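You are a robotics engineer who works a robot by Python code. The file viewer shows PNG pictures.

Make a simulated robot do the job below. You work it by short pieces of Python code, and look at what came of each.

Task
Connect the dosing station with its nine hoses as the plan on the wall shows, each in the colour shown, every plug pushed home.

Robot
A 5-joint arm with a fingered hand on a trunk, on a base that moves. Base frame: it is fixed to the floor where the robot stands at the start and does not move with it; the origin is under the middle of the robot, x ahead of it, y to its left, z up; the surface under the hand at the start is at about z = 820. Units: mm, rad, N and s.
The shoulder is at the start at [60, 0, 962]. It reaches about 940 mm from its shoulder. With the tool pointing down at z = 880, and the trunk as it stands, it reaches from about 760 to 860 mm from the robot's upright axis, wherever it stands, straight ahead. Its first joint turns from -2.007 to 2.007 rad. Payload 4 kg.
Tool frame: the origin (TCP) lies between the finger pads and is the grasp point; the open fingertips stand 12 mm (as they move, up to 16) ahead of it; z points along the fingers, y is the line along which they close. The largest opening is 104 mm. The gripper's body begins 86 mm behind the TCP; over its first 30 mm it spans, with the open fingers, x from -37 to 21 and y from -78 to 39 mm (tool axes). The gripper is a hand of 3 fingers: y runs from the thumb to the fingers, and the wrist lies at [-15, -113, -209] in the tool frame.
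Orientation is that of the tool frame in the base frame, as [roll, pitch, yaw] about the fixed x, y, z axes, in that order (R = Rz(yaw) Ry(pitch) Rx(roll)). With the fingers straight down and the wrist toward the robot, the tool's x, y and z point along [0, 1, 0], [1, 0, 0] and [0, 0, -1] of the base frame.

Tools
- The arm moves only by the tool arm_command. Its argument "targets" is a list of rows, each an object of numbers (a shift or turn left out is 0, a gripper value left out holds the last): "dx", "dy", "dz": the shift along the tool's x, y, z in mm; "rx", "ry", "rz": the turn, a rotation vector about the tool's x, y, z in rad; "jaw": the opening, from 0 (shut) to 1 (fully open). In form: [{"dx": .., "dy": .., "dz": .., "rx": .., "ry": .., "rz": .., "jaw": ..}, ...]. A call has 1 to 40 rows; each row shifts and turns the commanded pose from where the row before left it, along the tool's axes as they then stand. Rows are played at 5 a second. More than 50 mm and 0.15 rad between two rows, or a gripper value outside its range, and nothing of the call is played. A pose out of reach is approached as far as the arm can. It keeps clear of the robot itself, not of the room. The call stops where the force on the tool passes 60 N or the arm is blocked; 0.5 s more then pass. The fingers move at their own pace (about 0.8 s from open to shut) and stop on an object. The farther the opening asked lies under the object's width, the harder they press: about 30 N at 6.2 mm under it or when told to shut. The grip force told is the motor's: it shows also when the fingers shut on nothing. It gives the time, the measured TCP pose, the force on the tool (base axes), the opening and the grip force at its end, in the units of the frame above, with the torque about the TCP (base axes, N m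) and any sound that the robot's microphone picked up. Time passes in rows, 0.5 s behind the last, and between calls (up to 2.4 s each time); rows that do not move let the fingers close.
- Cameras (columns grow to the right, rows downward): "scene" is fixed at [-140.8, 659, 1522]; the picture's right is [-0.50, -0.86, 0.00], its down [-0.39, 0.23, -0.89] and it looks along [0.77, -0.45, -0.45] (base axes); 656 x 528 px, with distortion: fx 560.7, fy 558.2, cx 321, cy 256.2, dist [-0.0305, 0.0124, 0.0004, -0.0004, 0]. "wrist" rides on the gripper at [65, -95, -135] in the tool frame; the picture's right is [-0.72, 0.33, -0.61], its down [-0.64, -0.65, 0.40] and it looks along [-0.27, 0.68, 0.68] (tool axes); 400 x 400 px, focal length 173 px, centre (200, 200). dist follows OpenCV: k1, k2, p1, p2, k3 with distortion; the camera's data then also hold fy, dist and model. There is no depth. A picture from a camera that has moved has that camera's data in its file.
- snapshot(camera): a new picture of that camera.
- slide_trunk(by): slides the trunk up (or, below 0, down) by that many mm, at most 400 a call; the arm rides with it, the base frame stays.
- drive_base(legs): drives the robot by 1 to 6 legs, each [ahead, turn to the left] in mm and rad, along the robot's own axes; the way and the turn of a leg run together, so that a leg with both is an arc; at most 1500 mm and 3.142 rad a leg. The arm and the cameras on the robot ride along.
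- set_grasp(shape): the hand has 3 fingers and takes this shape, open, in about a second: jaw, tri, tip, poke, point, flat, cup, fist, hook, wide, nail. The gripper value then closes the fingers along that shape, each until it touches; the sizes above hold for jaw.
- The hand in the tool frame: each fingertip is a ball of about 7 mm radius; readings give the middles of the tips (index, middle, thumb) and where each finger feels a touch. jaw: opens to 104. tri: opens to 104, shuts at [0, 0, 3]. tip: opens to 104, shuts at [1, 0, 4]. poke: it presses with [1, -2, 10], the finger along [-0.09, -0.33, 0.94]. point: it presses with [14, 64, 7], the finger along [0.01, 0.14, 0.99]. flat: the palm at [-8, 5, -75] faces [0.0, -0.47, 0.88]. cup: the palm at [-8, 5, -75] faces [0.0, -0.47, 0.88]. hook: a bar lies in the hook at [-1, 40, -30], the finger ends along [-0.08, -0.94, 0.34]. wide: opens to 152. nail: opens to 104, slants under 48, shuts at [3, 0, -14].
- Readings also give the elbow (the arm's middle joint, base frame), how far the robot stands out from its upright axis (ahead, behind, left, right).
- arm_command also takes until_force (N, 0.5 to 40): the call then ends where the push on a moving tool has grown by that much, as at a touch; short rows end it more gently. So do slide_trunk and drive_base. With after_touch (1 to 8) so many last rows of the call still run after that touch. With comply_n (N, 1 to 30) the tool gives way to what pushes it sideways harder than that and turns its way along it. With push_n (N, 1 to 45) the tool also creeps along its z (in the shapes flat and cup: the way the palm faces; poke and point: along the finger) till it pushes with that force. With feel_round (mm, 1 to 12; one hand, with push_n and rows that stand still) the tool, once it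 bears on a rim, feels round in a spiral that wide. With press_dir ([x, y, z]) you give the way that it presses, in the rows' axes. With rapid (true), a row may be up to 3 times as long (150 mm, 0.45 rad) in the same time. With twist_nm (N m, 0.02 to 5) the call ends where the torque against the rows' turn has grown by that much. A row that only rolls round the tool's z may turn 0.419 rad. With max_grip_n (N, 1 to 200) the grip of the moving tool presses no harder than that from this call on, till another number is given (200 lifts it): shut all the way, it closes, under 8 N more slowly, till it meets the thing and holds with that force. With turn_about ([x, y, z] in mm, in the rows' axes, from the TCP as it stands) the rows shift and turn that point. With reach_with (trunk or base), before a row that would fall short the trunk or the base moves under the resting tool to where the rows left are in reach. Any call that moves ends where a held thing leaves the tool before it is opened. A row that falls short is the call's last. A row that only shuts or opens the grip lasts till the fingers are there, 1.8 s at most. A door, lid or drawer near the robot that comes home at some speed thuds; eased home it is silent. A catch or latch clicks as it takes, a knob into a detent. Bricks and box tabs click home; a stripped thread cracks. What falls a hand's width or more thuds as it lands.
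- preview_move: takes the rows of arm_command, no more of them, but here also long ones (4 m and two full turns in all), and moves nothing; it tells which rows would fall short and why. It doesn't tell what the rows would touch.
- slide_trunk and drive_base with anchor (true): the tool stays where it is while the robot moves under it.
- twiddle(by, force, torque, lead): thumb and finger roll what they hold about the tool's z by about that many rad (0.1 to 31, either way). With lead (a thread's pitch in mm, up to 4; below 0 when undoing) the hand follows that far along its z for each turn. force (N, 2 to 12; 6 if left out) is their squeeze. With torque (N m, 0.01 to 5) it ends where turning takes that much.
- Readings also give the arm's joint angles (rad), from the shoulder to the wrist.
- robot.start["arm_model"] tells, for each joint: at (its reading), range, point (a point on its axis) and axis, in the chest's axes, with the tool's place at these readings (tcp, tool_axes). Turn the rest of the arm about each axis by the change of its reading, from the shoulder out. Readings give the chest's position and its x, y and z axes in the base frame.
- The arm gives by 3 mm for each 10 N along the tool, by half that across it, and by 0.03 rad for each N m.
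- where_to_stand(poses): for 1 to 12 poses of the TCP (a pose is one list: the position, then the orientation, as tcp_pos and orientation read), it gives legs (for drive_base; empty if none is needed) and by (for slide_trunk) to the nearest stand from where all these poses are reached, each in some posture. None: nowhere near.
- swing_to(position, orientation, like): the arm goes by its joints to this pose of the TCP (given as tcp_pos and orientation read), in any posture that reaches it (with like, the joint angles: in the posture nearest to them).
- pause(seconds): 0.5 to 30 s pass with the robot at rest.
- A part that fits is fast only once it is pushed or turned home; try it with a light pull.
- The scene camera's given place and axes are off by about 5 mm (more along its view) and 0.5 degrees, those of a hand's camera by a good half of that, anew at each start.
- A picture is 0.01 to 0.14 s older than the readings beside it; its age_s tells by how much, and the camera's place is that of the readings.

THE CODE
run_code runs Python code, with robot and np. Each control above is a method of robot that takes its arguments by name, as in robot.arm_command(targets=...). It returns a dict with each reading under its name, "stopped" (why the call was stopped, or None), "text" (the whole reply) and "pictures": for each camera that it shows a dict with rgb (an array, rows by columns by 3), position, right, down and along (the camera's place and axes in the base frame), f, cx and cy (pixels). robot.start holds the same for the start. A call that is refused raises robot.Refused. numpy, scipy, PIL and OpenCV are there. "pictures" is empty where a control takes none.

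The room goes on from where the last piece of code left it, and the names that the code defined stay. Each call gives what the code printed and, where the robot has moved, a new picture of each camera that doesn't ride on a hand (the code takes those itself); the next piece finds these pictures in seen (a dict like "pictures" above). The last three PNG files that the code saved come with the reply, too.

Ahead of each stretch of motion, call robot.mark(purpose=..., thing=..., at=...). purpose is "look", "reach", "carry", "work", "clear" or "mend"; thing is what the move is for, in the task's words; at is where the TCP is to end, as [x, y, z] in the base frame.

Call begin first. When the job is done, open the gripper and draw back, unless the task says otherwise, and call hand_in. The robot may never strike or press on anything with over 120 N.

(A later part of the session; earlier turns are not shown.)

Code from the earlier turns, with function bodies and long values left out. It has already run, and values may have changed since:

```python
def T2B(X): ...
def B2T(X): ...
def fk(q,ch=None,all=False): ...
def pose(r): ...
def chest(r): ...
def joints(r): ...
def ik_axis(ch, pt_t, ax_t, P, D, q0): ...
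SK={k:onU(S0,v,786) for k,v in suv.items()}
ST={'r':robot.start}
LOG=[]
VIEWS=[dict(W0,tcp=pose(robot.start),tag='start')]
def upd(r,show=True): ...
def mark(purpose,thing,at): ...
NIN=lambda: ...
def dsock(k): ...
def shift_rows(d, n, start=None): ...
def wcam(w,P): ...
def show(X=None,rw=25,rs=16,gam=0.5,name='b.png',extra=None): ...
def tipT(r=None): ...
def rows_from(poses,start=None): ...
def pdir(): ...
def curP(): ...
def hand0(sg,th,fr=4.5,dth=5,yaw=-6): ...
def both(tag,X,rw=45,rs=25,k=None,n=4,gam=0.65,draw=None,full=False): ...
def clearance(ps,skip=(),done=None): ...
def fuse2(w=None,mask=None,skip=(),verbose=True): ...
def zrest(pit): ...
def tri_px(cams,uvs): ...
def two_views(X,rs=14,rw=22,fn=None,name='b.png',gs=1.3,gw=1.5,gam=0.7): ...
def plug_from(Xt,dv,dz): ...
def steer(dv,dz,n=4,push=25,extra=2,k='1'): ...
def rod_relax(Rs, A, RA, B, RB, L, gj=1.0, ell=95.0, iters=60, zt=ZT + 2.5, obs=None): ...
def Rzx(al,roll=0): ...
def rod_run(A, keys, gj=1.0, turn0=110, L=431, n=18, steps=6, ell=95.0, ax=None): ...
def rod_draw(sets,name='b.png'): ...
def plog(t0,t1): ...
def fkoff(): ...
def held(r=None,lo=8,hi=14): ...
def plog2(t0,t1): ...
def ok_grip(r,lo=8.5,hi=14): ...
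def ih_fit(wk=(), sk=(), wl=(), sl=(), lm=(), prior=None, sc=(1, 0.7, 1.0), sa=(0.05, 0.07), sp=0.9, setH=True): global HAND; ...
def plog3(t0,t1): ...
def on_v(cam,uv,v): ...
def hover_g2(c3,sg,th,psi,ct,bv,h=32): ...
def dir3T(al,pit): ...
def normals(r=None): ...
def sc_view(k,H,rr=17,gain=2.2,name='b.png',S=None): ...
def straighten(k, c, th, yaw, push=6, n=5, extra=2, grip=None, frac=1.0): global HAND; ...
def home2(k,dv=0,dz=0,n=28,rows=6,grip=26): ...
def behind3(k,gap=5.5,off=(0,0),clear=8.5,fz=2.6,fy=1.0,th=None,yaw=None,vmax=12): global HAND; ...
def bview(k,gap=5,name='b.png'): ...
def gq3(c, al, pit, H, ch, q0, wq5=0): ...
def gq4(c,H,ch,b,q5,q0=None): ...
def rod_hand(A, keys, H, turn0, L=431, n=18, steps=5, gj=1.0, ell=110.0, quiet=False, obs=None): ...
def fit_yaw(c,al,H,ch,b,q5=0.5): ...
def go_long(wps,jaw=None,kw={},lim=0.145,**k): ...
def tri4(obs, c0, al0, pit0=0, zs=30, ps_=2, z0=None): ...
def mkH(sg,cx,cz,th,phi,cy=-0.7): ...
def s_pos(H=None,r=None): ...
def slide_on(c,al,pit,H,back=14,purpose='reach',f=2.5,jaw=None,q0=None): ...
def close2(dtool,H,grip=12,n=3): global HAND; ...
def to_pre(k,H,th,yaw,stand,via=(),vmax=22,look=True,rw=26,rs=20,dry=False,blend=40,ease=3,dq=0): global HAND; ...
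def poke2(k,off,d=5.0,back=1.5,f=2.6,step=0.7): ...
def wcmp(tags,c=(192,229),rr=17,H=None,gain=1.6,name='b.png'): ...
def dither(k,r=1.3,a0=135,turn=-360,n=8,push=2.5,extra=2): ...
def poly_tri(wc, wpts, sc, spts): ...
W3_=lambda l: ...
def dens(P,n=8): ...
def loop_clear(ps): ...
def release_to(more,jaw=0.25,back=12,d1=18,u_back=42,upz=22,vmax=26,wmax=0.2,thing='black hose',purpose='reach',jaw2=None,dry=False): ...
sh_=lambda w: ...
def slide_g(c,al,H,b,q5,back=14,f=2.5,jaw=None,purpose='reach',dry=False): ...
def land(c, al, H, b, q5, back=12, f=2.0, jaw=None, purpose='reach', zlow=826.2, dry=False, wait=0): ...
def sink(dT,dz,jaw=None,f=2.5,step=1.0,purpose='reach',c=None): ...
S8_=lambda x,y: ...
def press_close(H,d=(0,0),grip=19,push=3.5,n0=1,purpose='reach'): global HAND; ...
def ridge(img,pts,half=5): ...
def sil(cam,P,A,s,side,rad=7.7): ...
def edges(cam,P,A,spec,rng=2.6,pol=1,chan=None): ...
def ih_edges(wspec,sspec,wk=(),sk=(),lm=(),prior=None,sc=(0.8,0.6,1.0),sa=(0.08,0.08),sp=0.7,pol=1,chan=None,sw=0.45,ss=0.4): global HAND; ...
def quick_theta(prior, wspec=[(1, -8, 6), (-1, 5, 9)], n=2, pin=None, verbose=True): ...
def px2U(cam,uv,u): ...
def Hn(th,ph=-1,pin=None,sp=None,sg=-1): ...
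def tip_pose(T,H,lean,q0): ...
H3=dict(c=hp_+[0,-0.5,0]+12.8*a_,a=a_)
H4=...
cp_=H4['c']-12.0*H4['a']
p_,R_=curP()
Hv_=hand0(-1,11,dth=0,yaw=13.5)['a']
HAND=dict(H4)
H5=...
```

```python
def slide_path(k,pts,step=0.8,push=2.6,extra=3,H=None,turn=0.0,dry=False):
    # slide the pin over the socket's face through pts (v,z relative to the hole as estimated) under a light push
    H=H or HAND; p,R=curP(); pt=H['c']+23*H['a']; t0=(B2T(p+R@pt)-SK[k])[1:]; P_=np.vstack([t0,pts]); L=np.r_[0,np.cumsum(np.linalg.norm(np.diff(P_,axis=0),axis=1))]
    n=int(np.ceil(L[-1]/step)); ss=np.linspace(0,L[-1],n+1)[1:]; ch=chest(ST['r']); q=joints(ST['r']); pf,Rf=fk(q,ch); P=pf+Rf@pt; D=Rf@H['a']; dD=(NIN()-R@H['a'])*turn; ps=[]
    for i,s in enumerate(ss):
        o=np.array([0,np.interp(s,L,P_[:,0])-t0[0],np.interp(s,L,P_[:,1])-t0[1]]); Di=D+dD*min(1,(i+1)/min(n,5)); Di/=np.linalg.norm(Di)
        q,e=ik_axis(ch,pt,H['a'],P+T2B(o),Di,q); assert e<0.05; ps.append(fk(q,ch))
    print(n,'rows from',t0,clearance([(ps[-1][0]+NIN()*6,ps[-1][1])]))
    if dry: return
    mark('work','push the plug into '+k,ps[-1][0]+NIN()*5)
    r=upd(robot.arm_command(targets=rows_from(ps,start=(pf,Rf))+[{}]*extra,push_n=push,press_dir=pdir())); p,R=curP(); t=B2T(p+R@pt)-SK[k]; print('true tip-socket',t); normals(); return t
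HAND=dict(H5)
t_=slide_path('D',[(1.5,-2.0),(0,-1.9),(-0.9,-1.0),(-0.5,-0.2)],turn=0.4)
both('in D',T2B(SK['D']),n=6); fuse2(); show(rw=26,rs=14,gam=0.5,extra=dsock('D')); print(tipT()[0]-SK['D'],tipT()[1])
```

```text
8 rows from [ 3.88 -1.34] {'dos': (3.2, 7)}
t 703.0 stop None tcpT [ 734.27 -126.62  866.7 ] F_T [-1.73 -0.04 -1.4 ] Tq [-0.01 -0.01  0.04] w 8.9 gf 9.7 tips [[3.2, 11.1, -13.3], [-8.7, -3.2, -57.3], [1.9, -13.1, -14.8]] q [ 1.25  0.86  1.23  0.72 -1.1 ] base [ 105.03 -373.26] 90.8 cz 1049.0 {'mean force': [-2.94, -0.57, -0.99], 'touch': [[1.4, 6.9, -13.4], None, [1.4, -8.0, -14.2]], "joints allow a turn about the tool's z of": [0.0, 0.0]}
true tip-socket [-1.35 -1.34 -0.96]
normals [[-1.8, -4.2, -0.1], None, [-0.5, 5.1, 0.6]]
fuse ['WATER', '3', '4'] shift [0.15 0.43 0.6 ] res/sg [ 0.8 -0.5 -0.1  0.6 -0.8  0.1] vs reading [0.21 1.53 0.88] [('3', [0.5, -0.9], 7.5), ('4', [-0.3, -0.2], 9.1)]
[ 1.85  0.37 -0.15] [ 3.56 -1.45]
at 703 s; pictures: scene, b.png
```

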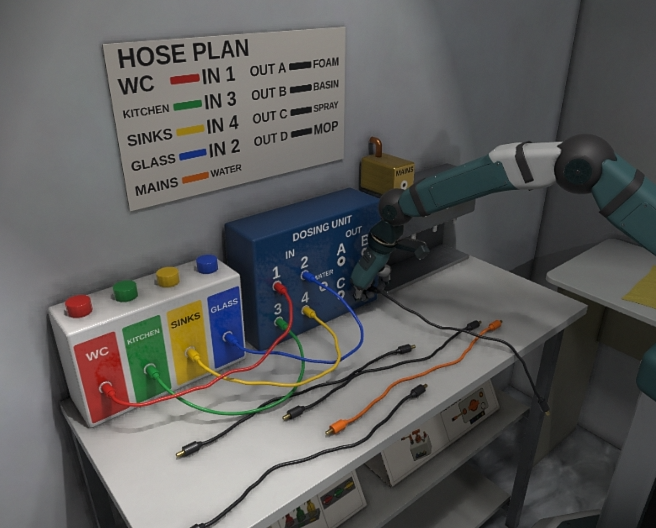

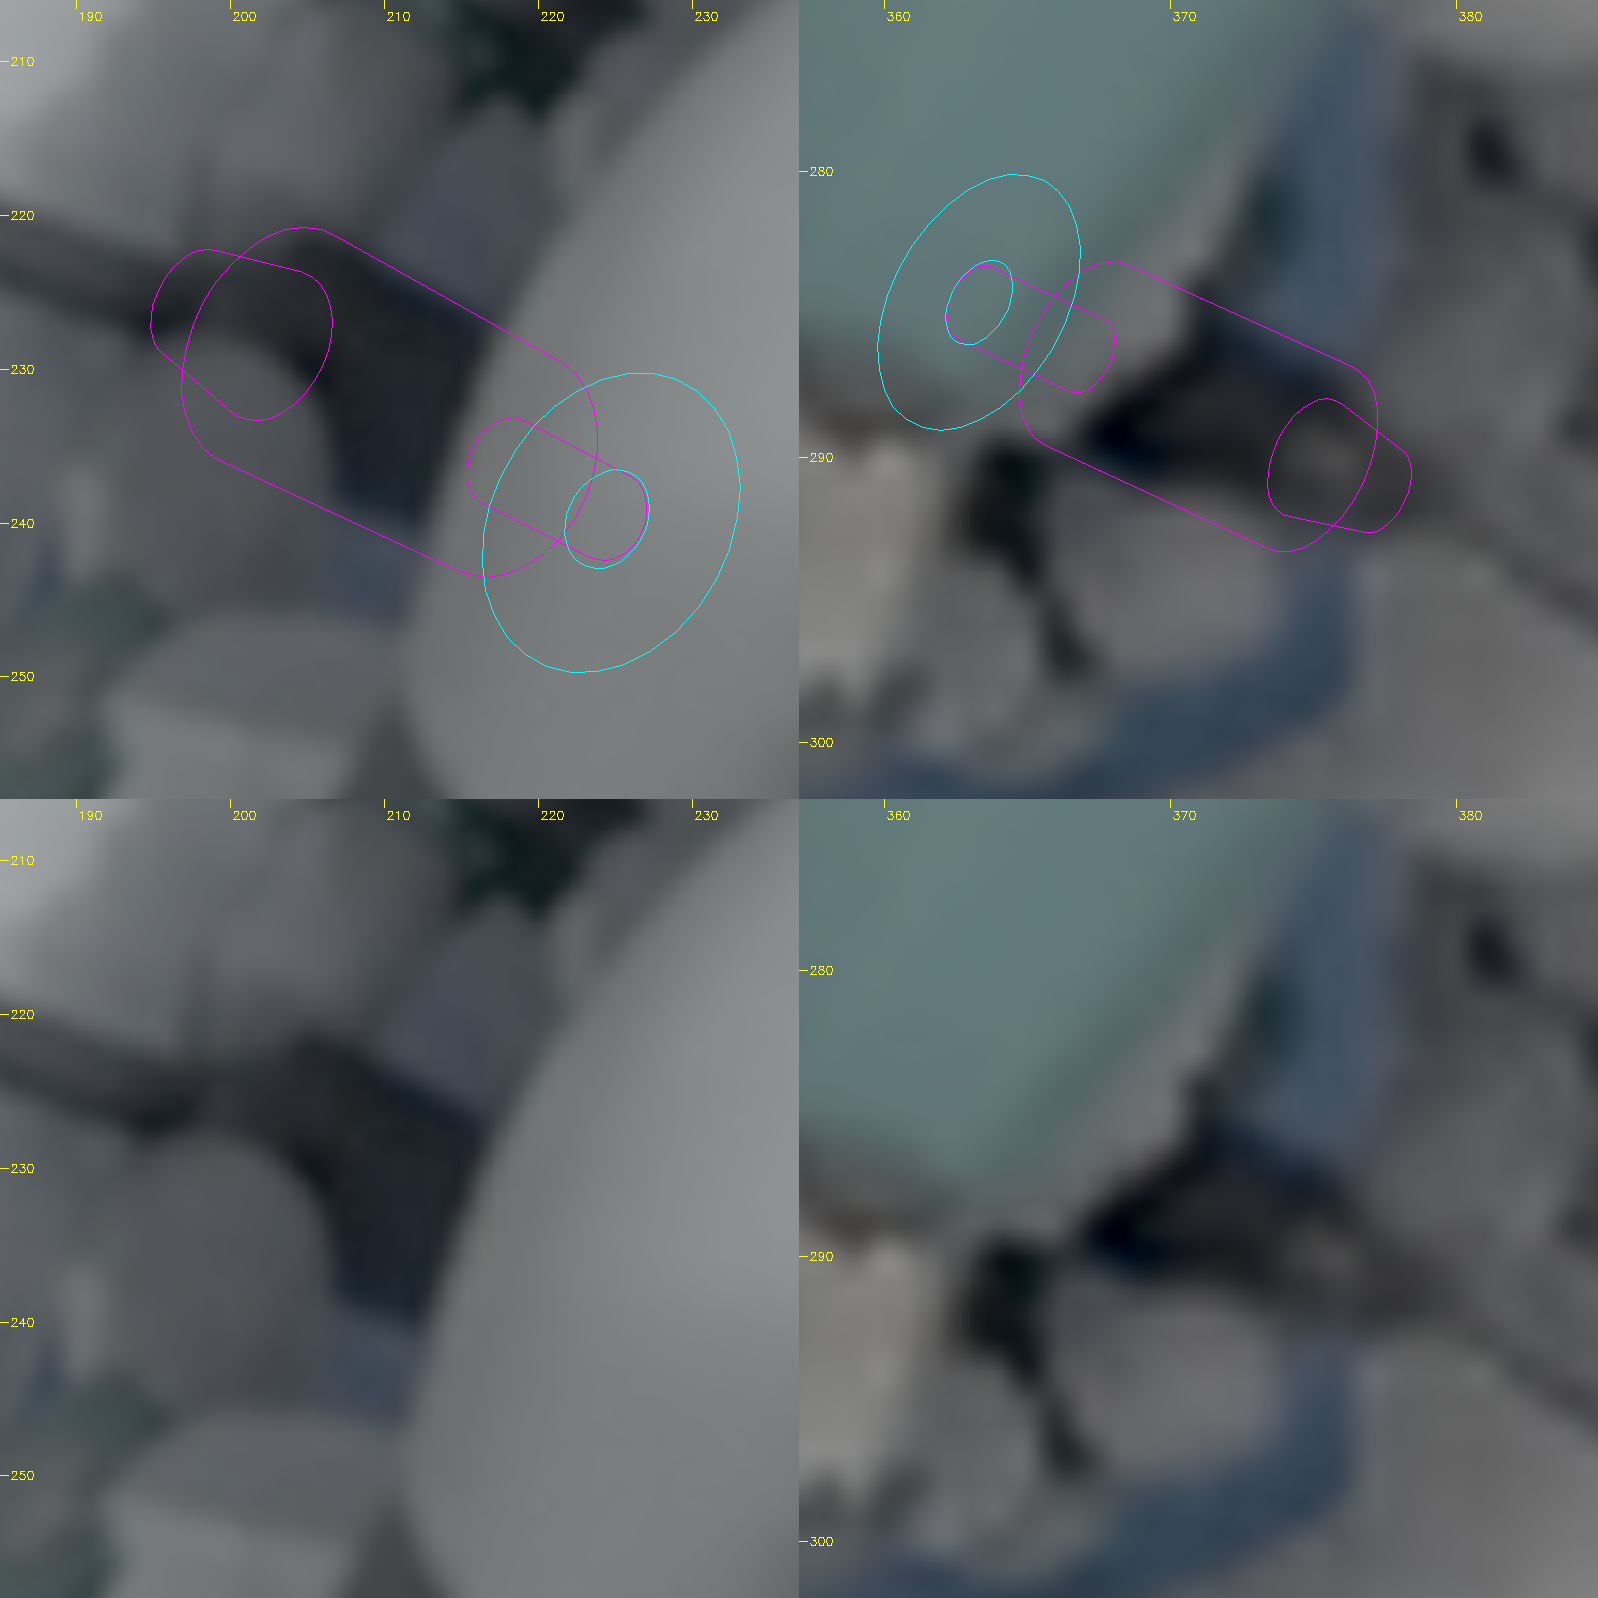

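```python
both('in D',T2B(SK['D']),n=14); fuse2()
p0_,R0_=curP(); W_=wcam(ST['W'],(p0_,R0_))
for v in [v for v in VIEWS[-7:]]:
    P_=v['tcp']; cam_=wcam(v,P_); E_=edges(cam_,P_[0]+P_[1]@H5['c'],P_[1]@H5['a'],[(1,-6,4),(-1,2,7)],rng=2.2)
    print(v['tag'],v['read']['t'],np.array([e[3] for e in E_]).round(2))
H6=ih_edges([(1,-6,4),(-1,2,7)],[(1,0,6),(-1,-10,-1)],prior=dict(H5),sc=(1.0,1.5,2.0),sa=(0.12,0.18),sp=0.7,sw=0.25,ss=0.3)
```

```text
fuse ['WATER', '3', '4'] shift [0.15 0.43 0.6 ] res/sg [ 0.8 -0.5 -0.1  0.6 -0.8  0.1] vs reading [0.21 1.53 0.88] [('3', [0.5, -0.9], 7.4), ('4', [-0.3, -0.3], 9.0)]
pre D 696.5 [ 0.2  -0.04 -0.15 -0.18 -0.32 -0.9   0.38  0.24  0.13]
in D 698.8 [-0.17 -0.13 -0.05  0.    0.03 -0.11 -0.01  0.04  0.04]
in D 698.8 [-0.15 -0.07 -0.02  0.03  0.04 -0.13  0.12  0.09  0.05]
in D 700.7 [-0.03 -0.03  0.03  0.11  0.1  -0.09  0.07  0.1   0.08]
in D 700.7 [-0.06 -0.    0.05  0.09  0.06 -0.2  -0.    0.03  0.02]
in D 703.0 [ 0.37  0.37  0.39  0.48  0.5   0.36 -0.4  -0.55 -0.62]
in D 703.0 [ 0.22  0.36  0.46  0.5   0.52  0.22 -0.4  -0.63 -0.68]
c [-10.77   2.1  -13.27] yaw 20.4 theta 7.7 tip [-32.1   10.12 -10.18] +- [1.28 1.93] shift [-0.    0.01 -0.01 -0.04 -0.  ] res [ 0.1  0.3 -0.1  0.  -0.2 -0.   0.  -0.  -0.1 -0.   0.3 -0.  -0.3 -0.3 -0.3  0.8  0.4 -0.3 -0.1  0.2 -0.2 -0.1 -0.  -0.2 -0.1  0.   0.2  0.1]
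true tip-socket [-1.15  1.13  0.54]
at 703 s; pictures: b.png
```

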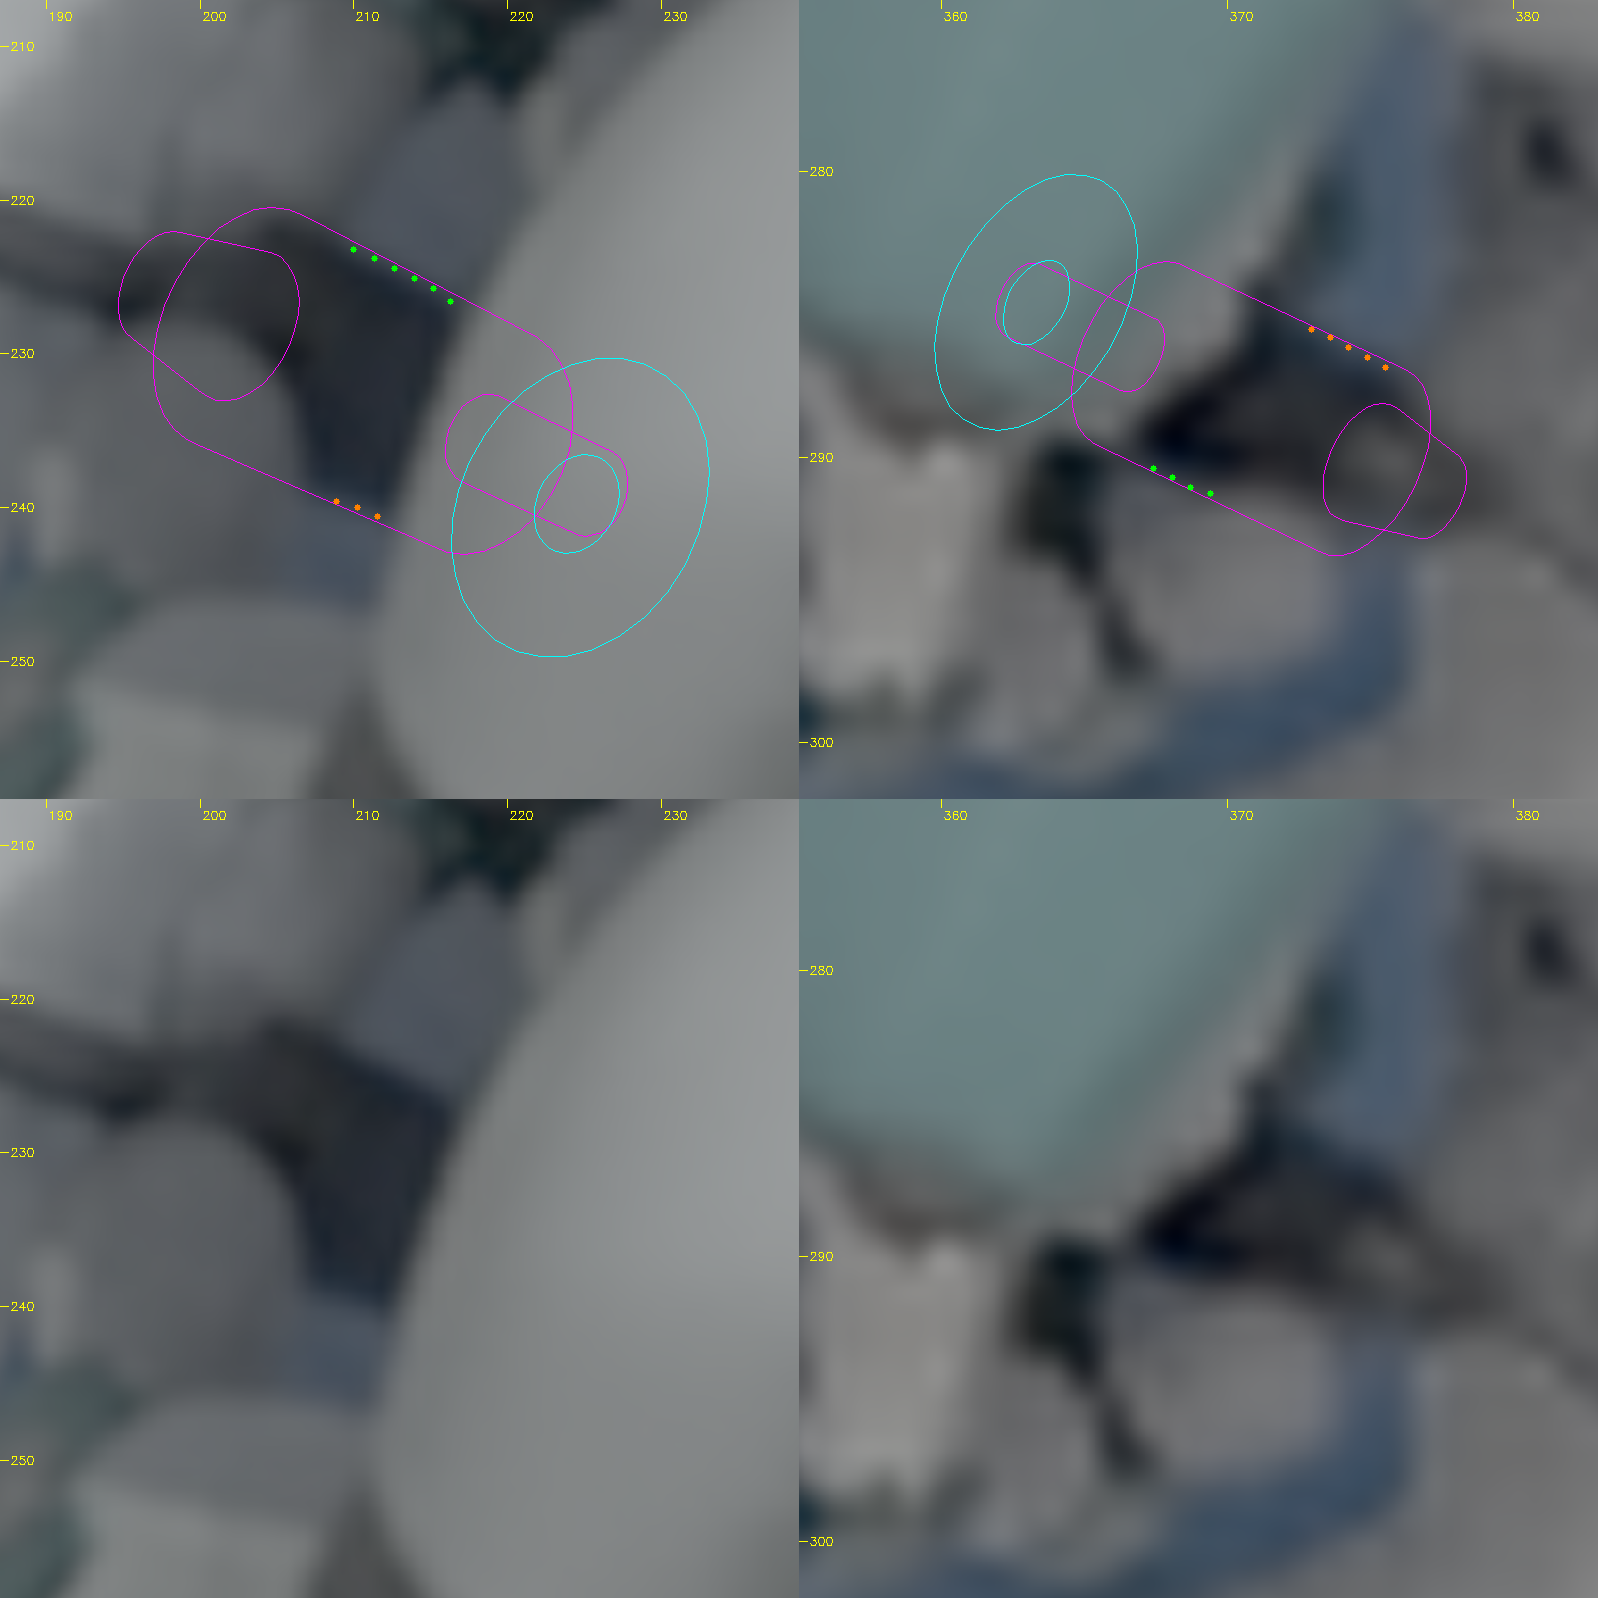

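```python
HAND=dict(H6); off_=curP()[0]-pose(ST['r'])[0]
def search(k,legs,push=2.8,sink=1.2,step=0.7):
    # relative legs (dv,dz); stop once the hand has sunk
    u0=B2T(pose(ST['r'])[0]+pose(ST['r'])[1]@(HAND['c']+23*HAND['a']))[0]
    for dv,dz in legs:
        n=int(np.ceil(np.hypot(dv,dz)/step)); rows=shift_rows(T2B([0,dv,dz]),n)
        mark('work','push the plug into '+k,pose(ST['r'])[0]+NIN()*5)
        r=upd(robot.arm_command(targets=rows,push_n=push,press_dir=pdir()),False); p,R=pose(r); t=B2T(p+R@(HAND['c']+23*HAND['a']))
        print(r['t'],'tip',t-SK[k],'sunk',round(t[0]-u0,2),'F',B2T(r['force']),'w',r['width'],r['gripper_force'],r['stopped'])
        if t[0]-u0>sink or r['stopped']: return True
    return False
ok_=search('D',[(-3.4,-0.2),(0.2,2.8)])
both('in D',T2B(SK['D']),n=8); fuse2(); show(rw=26,rs=14,gam=0.5,extra=dsock('D')); print(tipT()[0]-SK['D'],tipT()[1])
```

```text
704.5 tip [-0.21 -2.36  0.95] sunk 1.15 F [-1.62 -0.66 -2.3 ] w 9.6 8.2 None
705.9 tip [ 0.19 -2.99  2.32] sunk 1.55 F [-2.31  0.76 -2.2 ] w 9.7 9.9 None
fuse ['WATER', '3', '4', '2'] shift [ 0.04  0.13 -0.45] res/sg [ 0.8  0.1  0.1  0.2 -0.5  0.1 -1.  -0.5] vs reading [-1.17  0.72  0.28] [('3', [0.1, 0.5], 8.0), ('4', [-0.1, 0.9], 9.0), ('2', [-0.6, 0.9], 12.6)]
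[ 2.   -1.97  2.6 ] [ 4.72 -0.02]
at 706 s; pictures: scene, b.png
```

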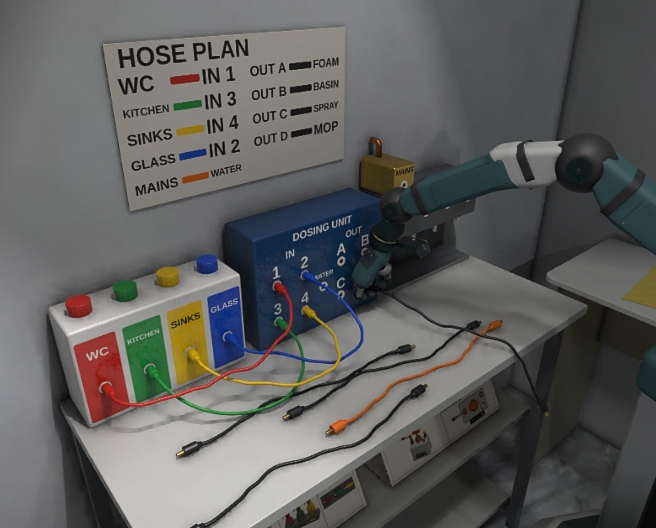

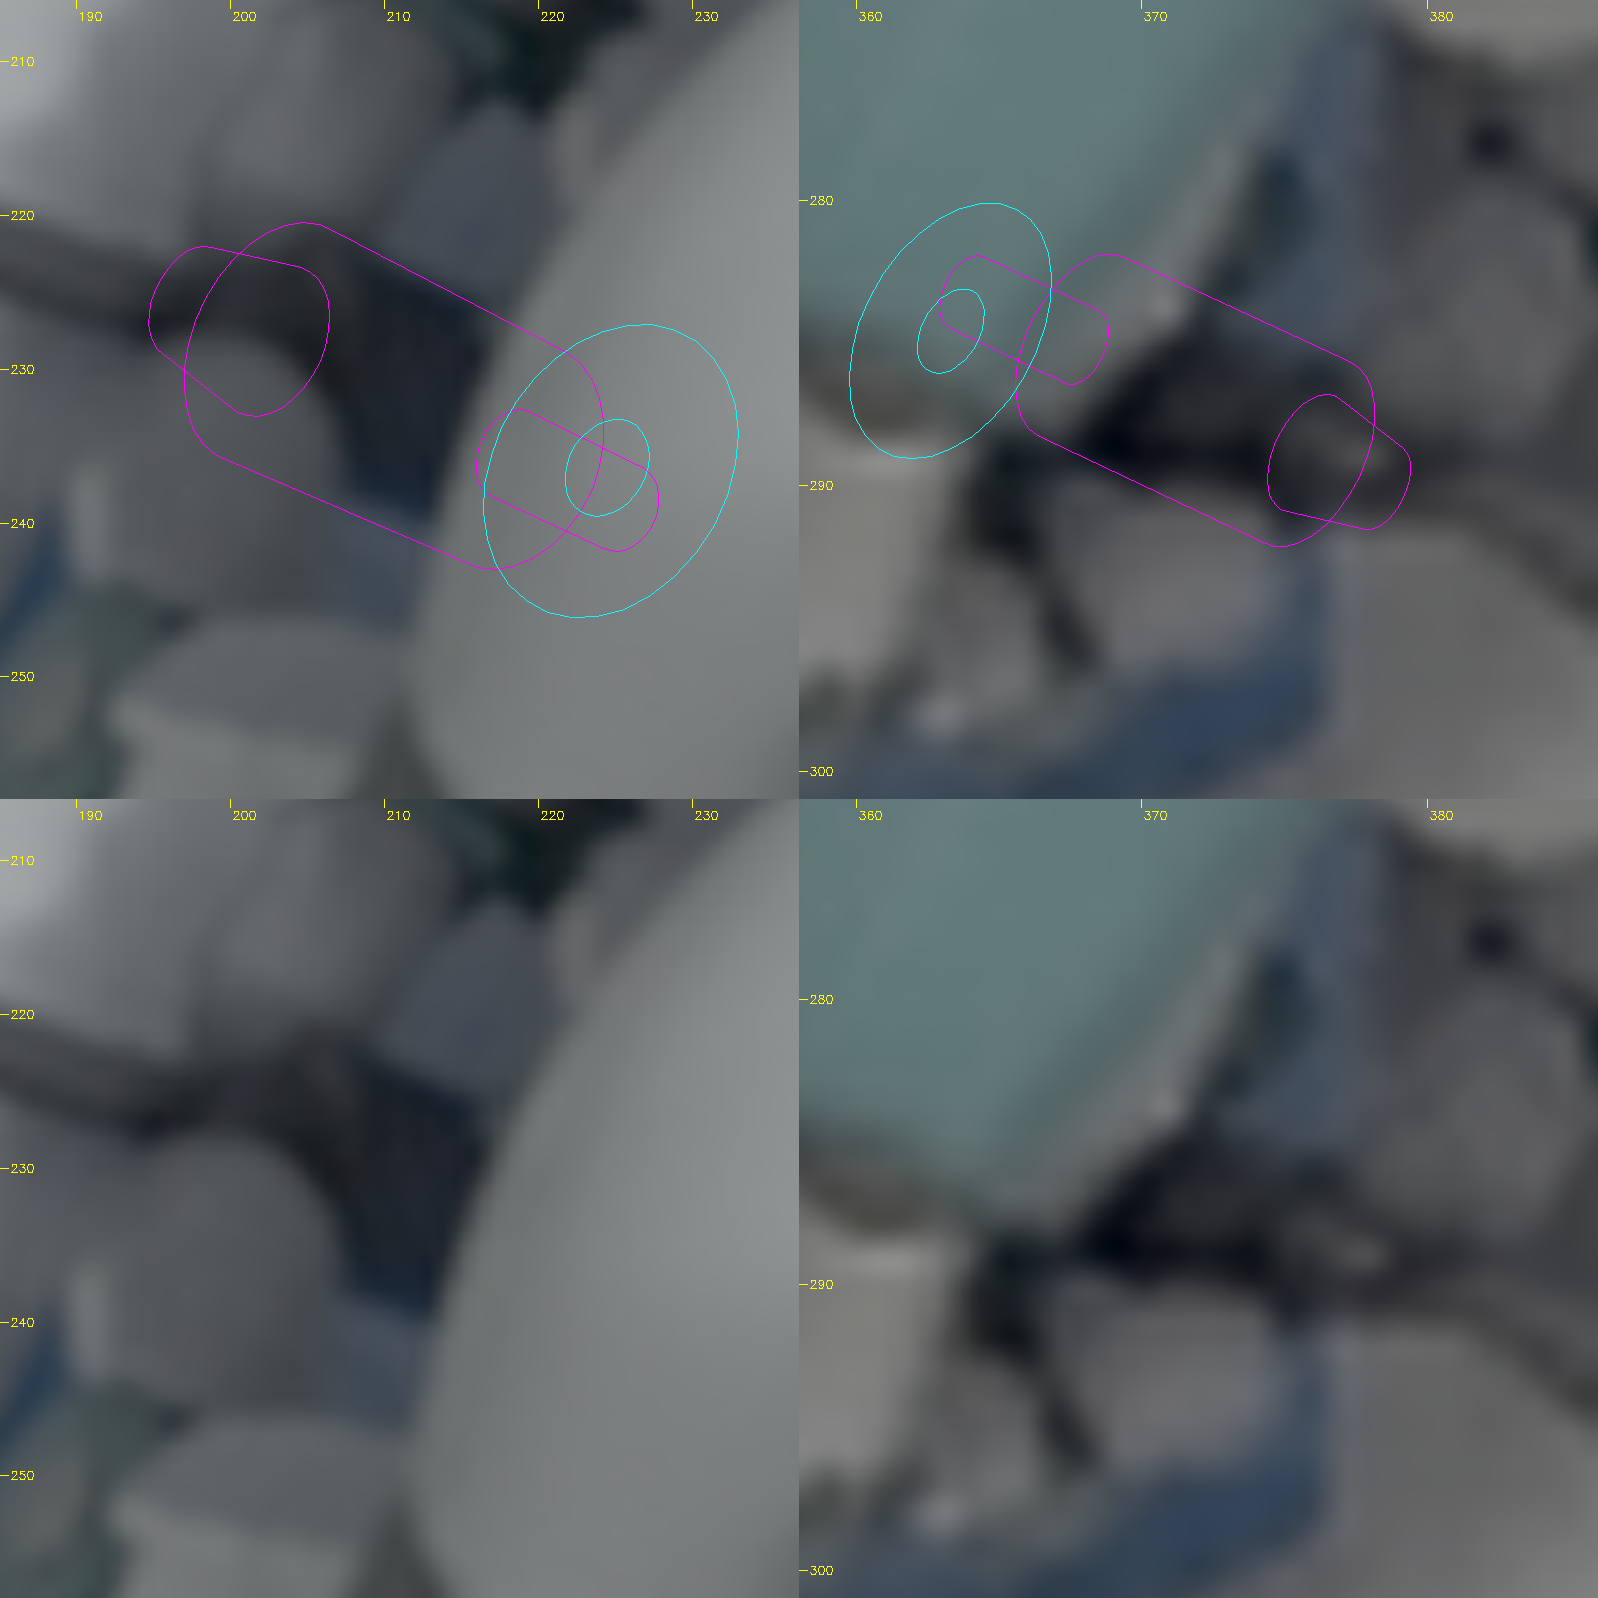

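```python
both('in D',T2B(SK['D']),n=14); fuse2()
for v in [v for v in VIEWS[-4:]]:
    P_=v['tcp']; cam_=wcam(v,P_); E_=edges(cam_,P_[0]+P_[1]@H5['c'],P_[1]@H5['a'],[(1,-6,4),(-1,2,7)],rng=2.2)
    print(v['tag'],v['read']['t'],np.array([e[3] for e in E_]).round(2))
H7=ih_edges([(1,-4,4),(-1,3,7)],[(1,0,6),(-1,-8,-1)],prior=dict(H6),sc=(1.0,1.5,2.0),sa=(0.15,0.18),sp=0.7,sw=0.25,ss=0.3)
for r_ in LOG[-5:]: print(r_['t'],B2T(r_['force']),B2T(r_['wrist_torque']),r_.get('touch'),r_['fingertips'])
```

```text
fuse ['WATER', '3', '4', '2'] shift [ 0.03  0.12 -0.45] res/sg [ 0.8  0.1  0.1  0.1 -0.5  0.1 -1.1 -0.4] vs reading [-1.18  0.72  0.28] [('3', [-0.0, 0.5], 7.8), ('4', [-0.1, 0.9], 8.9), ('2', [-0.6, 0.9], 12.4)]
in D 703.0 [ 0.37  0.37  0.39  0.48  0.5   0.36 -0.4  -0.55 -0.62]
in D 703.0 [ 0.22  0.36  0.46  0.5   0.52  0.22 -0.4  -0.63 -0.68]
in D 705.9 [ 0.7   0.74  0.86  1.    1.25 -0.55 -1.16 -1.25 -1.32]
in D 705.9 [ 0.7   0.79  0.92  1.06  1.29 -0.59 -1.1  -1.21 -1.3 ]
c [-10.62   2.94 -12.95] yaw 23.2 theta 4.8 tip [-31.67  12.   -11.03] +- [1.54 2.4 ] shift [-0.01  0.1  -0.15  0.12 -0.05] res [ 0.1  0.6  0.2  0.4 -0.3 -0.   0.1 -0.2  0.3 -0.1 -0.1  0.1  0.2  0.2 -0.6 -0.2  0.1  0.1 -0.  -0.3  0.1  0.2  0.5 -0.2 -0.2 -0.3]
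true tip-socket [-1.04 -0.02  2.19]
698.8 [-1.79 -0.43 -0.2 ] [-0.01 -0.03  0.04] [[1.7, 6.9, -12.5], None, [1.6, -7.8, -15.0]] [[2.9, 10.9, -13.4], [-8.7, -3.2, -57.3], [2.6, -14.0, -15.3]]
700.7 [-3.51 -0.47 -0.5 ] [ 0.04 -0.08  0.06] [[1.2, 6.7, -13.2], None, [1.7, -8.8, -14.9]] [[2.9, 10.9, -13.4], [-8.7, -3.2, -57.3], [3.8, -13.5, -14.8]]
703.0 [-1.73 -0.04 -1.4 ] [-0.01 -0.01  0.04] [[1.4, 6.9, -13.4], None, [1.4, -8.0, -14.2]] [[3.2, 11.1, -13.3], [-8.7, -3.2, -57.3], [1.9, -13.1, -14.8]]
704.5 [-1.62 -0.66 -2.3 ] [ 0.02 -0.02  0.04] [[1.5, 6.4, -13.0], None, [3.4, -7.6, -14.1]] [[3.3, 11.9, -12.3], [-8.8, -3.9, -57.0], [1.9, -13.1, -14.8]]
705.9 [-2.31  0.76 -2.2 ] [-0.03  0.    0.07] [[0.8, 8.1, -12.1], None, [2.6, -7.6, -14.9]] [[3.3, 11.9, -12.3], [-9.7, -3.2, -57.5], [1.9, -13.1, -14.8]]
at 706 s; pictures: b.png
```

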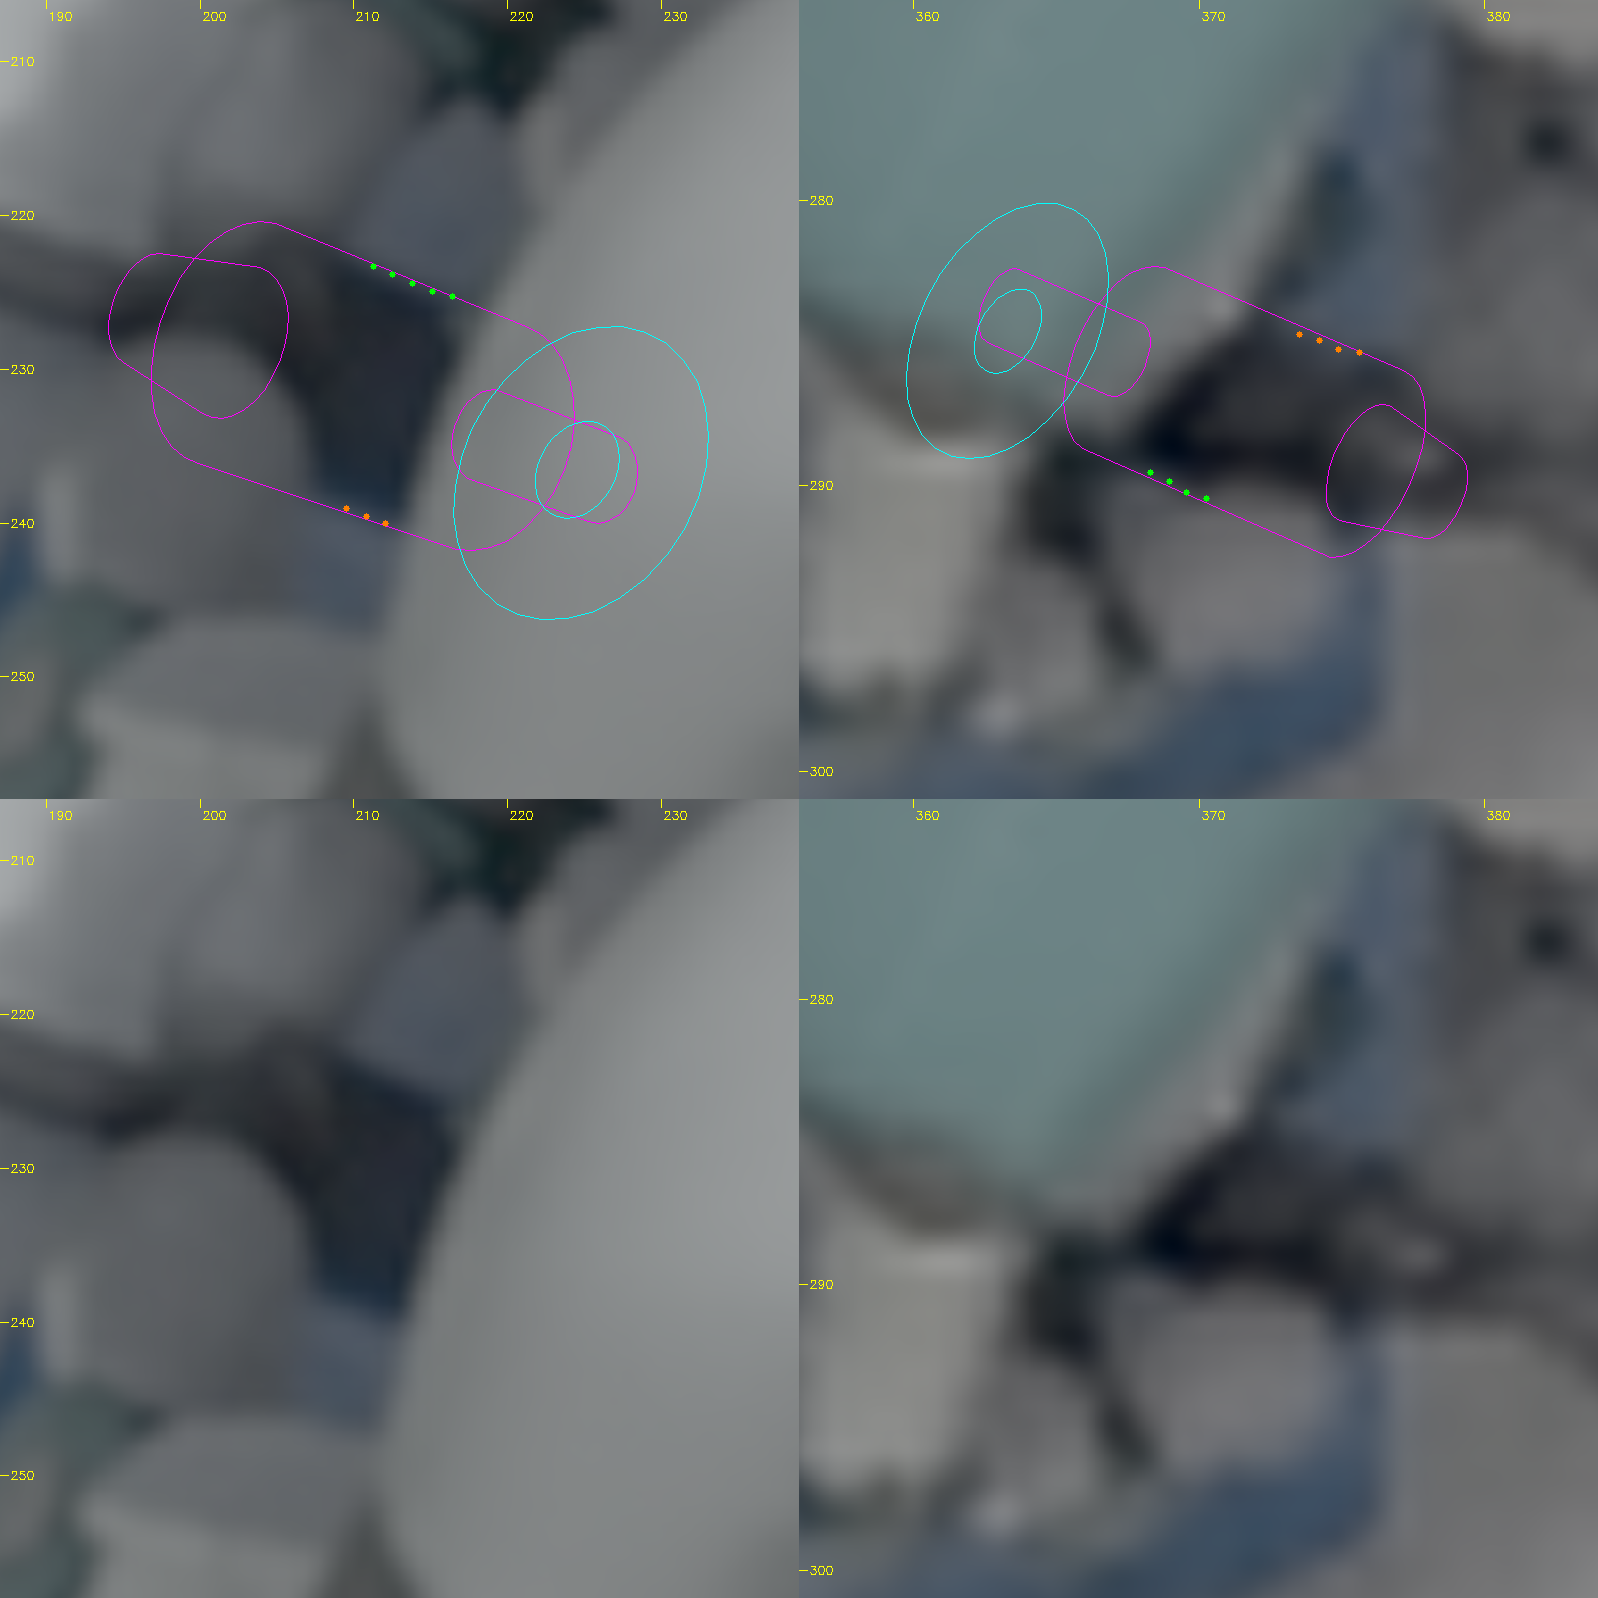

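```python
HAND=dict(H5); p_,R_=curP(); print('natural tip',B2T(p_+R_@(H5['c']+23*H5['a']))-SK['D'],'pinch',B2T(p_+R_@(H5['c']-12*H5['a']))-SK['D'])
t_=slide_path('D',[(0.8,-1.7)],step=1.0,push=3.2,extra=4,H=H5)
both('in D',T2B(SK['D']),n=8); fuse2(); show(rw=26,rs=14,gam=0.5,extra=dsock('D')); print(tipT()[0]-SK['D'],tipT()[1])
v=VIEWS[-1]; P_=v['tcp']; cam_=wcam(v,P_); print(np.array([e[3] for e in edges(cam_,P_[0]+P_[1]@H5['c'],P_[1]@H5['a'],[(1,-6,4),(-1,2,7)],rng=2.2)]).round(2))
```

```text
natural tip [-1.   -3.06  1.82] pinch [-35.92  -5.23   2.74]
6 rows from [-3.06  1.82] {'dos': (4.2, 7)}
t 708.4 stop None tcpT [ 736.75 -126.3   865.7 ] F_T [-0.7 -0.6 -1.3] Tq [ 0.01 -0.    0.02] w 9.7 gf 9.7 tips [[2.7, 11.8, -14.4], [-9.7, -3.2, -57.5], [3.1, -12.7, -14.6]] q [ 1.26  0.87  1.22  0.72 -1.1 ] base [ 105.03 -373.26] 90.8 cz 1050.1 {'mean force': [-1.26, -0.83, -0.9], 'touch': [[0.5, 7.2, -13.0], None, [2.2, -7.6, -13.9]], "joints allow a turn about the tool's z of": [0.0, 0.0]}
true tip-socket [ 1.15 -1.12 -1.95]
normals [[-2.2, -4.6, 1.4], None, [-0.9, 5.1, 0.7]]
fuse ['WATER', '3', '4'] shift [0.13 0.22 0.18] res/sg [ 0.6 -0.5 -0.2  0.6 -0.6  0.3] vs reading [-0.38  0.79  0.92] [('3', [0.6, -0.3], 7.5), ('4', [0.1, 0.0], 9.4)]
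[ 3.76 -0.11 -1.11] [ 3.48 -1.44]
[-0.05 -0.06 -0.02 -0.09 -0.24 -0.55 -0.21 -0.34 -0.25]
at 708 s; pictures: scene, b.png
```

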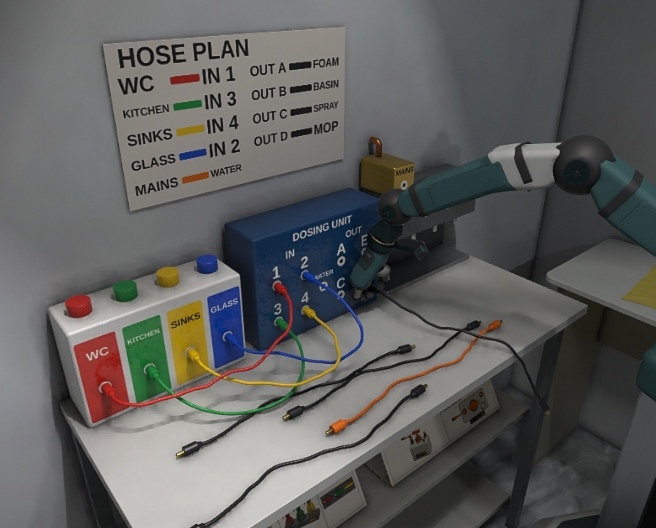

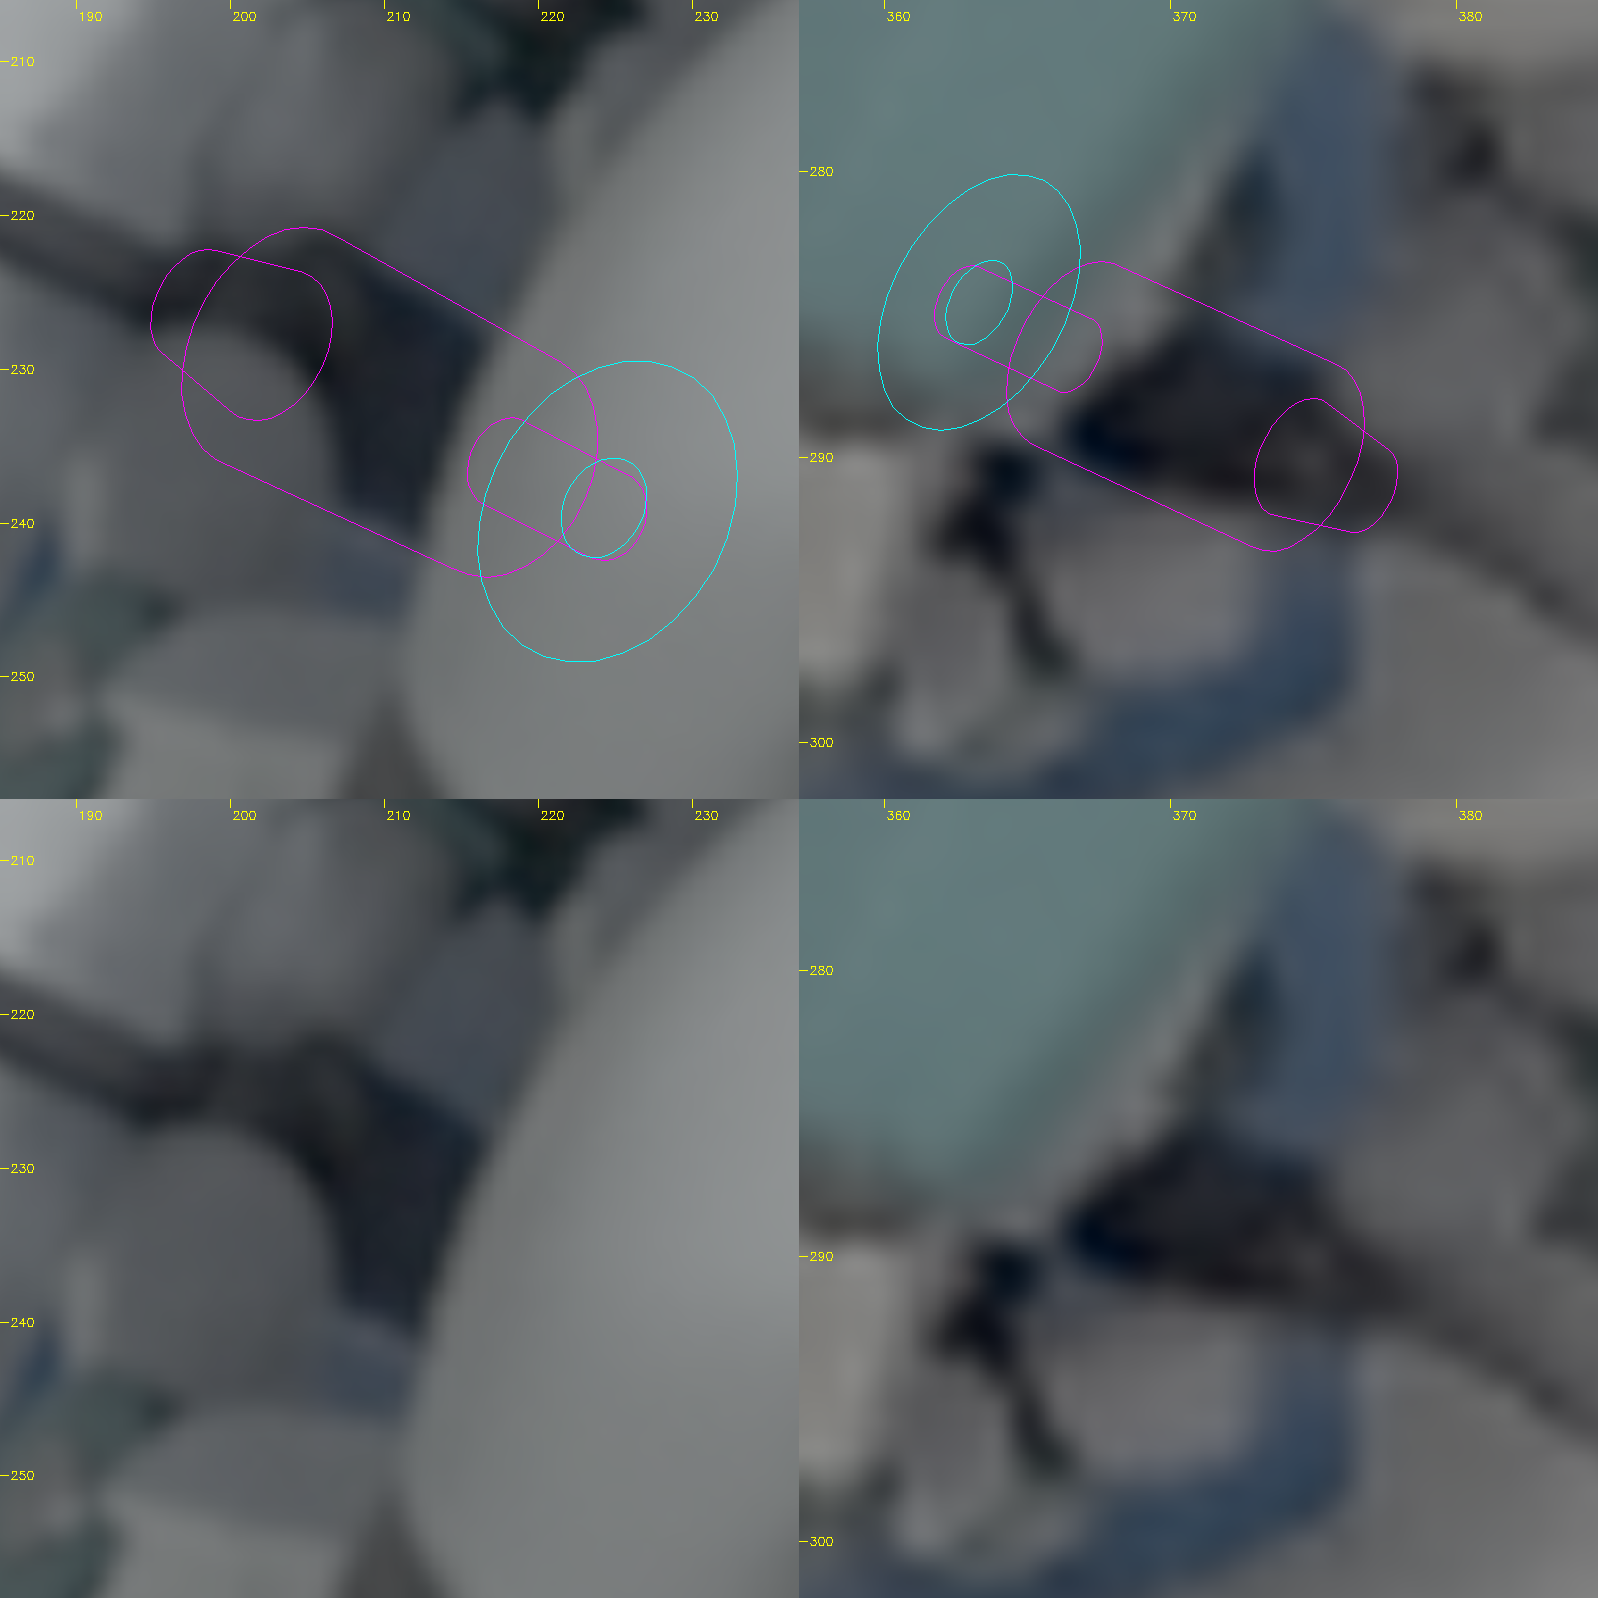

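```python
ch=chest(ST['r']); q=joints(ST['r']); pt=HAND['c']+23*HAND['a']; pf,Rf=fk(q,ch); P=pf+Rf@pt; D=Rf@HAND['a']; ps=[]
for i,s_ in enumerate(np.arange(0.9,7.3,0.9)):
    q,e=ik_axis(ch,pt,HAND['a'],P+T2B([0,1.2,0])*min(1,(i+1)/3)+NIN()*s_,D,q); ps.append(fk(q,ch))
print(clearance(ps[-1:]))
mark('work','push the plug into D',ps[-1][0])
r=upd(robot.arm_command(targets=rows_from(ps,start=(pf,Rf)),until_force=3.0)); normals()
both('in D',T2B(SK['D']),n=8); fuse2(); show(rw=26,rs=14,gam=0.5,extra=dsock('D')); print(tipT()[0]-SK['D'],tipT()[1])
```

```text
{'dos': (0.8, 7)}
t 710.0 stop stopped in row 5: the force on the tool changed by as much as was asked; the commanded pose now lies on the row's line, as far along as the tool got tcpT [ 738.01 -125.38  867.9 ] F_T [-1.15 -1.54 -0.8 ] Tq [-0.02 -0.01  0.  ] w 9.7 gf 10.0 tips [[2.7, 11.8, -14.4], [-9.7, -3.2, -57.5], [3.1, -12.7, -14.6]] q [ 1.25  0.87  1.2   0.73 -1.1 ] base [ 105.03 -373.26] 90.8 cz 1050.1 {'touch': [[1.2, 7.2, -11.5], None, [2.1, -7.8, -14.3]], "joints allow a turn about the tool's z of": [0.0, 0.0], 'stopped in row 5': "the force on the tool changed by as much as was asked; the commanded pose now lies on the row's line, as far along as the tool got"}
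normals [[-1.5, -4.6, 2.9], None, [-1.0, 4.9, 0.3]]
fuse ['WATER', '3', '4'] shift [ 0.18 -0.08 -0.24] res/sg [ 0.4 -0.4 -0.1  0.8 -1.   0.2] vs reading [-0.06  1.01 -1.07] [('3', [1.3, -0.0], 8.4), ('4', [0.4, 0.7], 9.2)]
[ 5.34  1.01 -0.9 ] [ 3.46 -1.45]
at 710 s; pictures: scene, b.png
```

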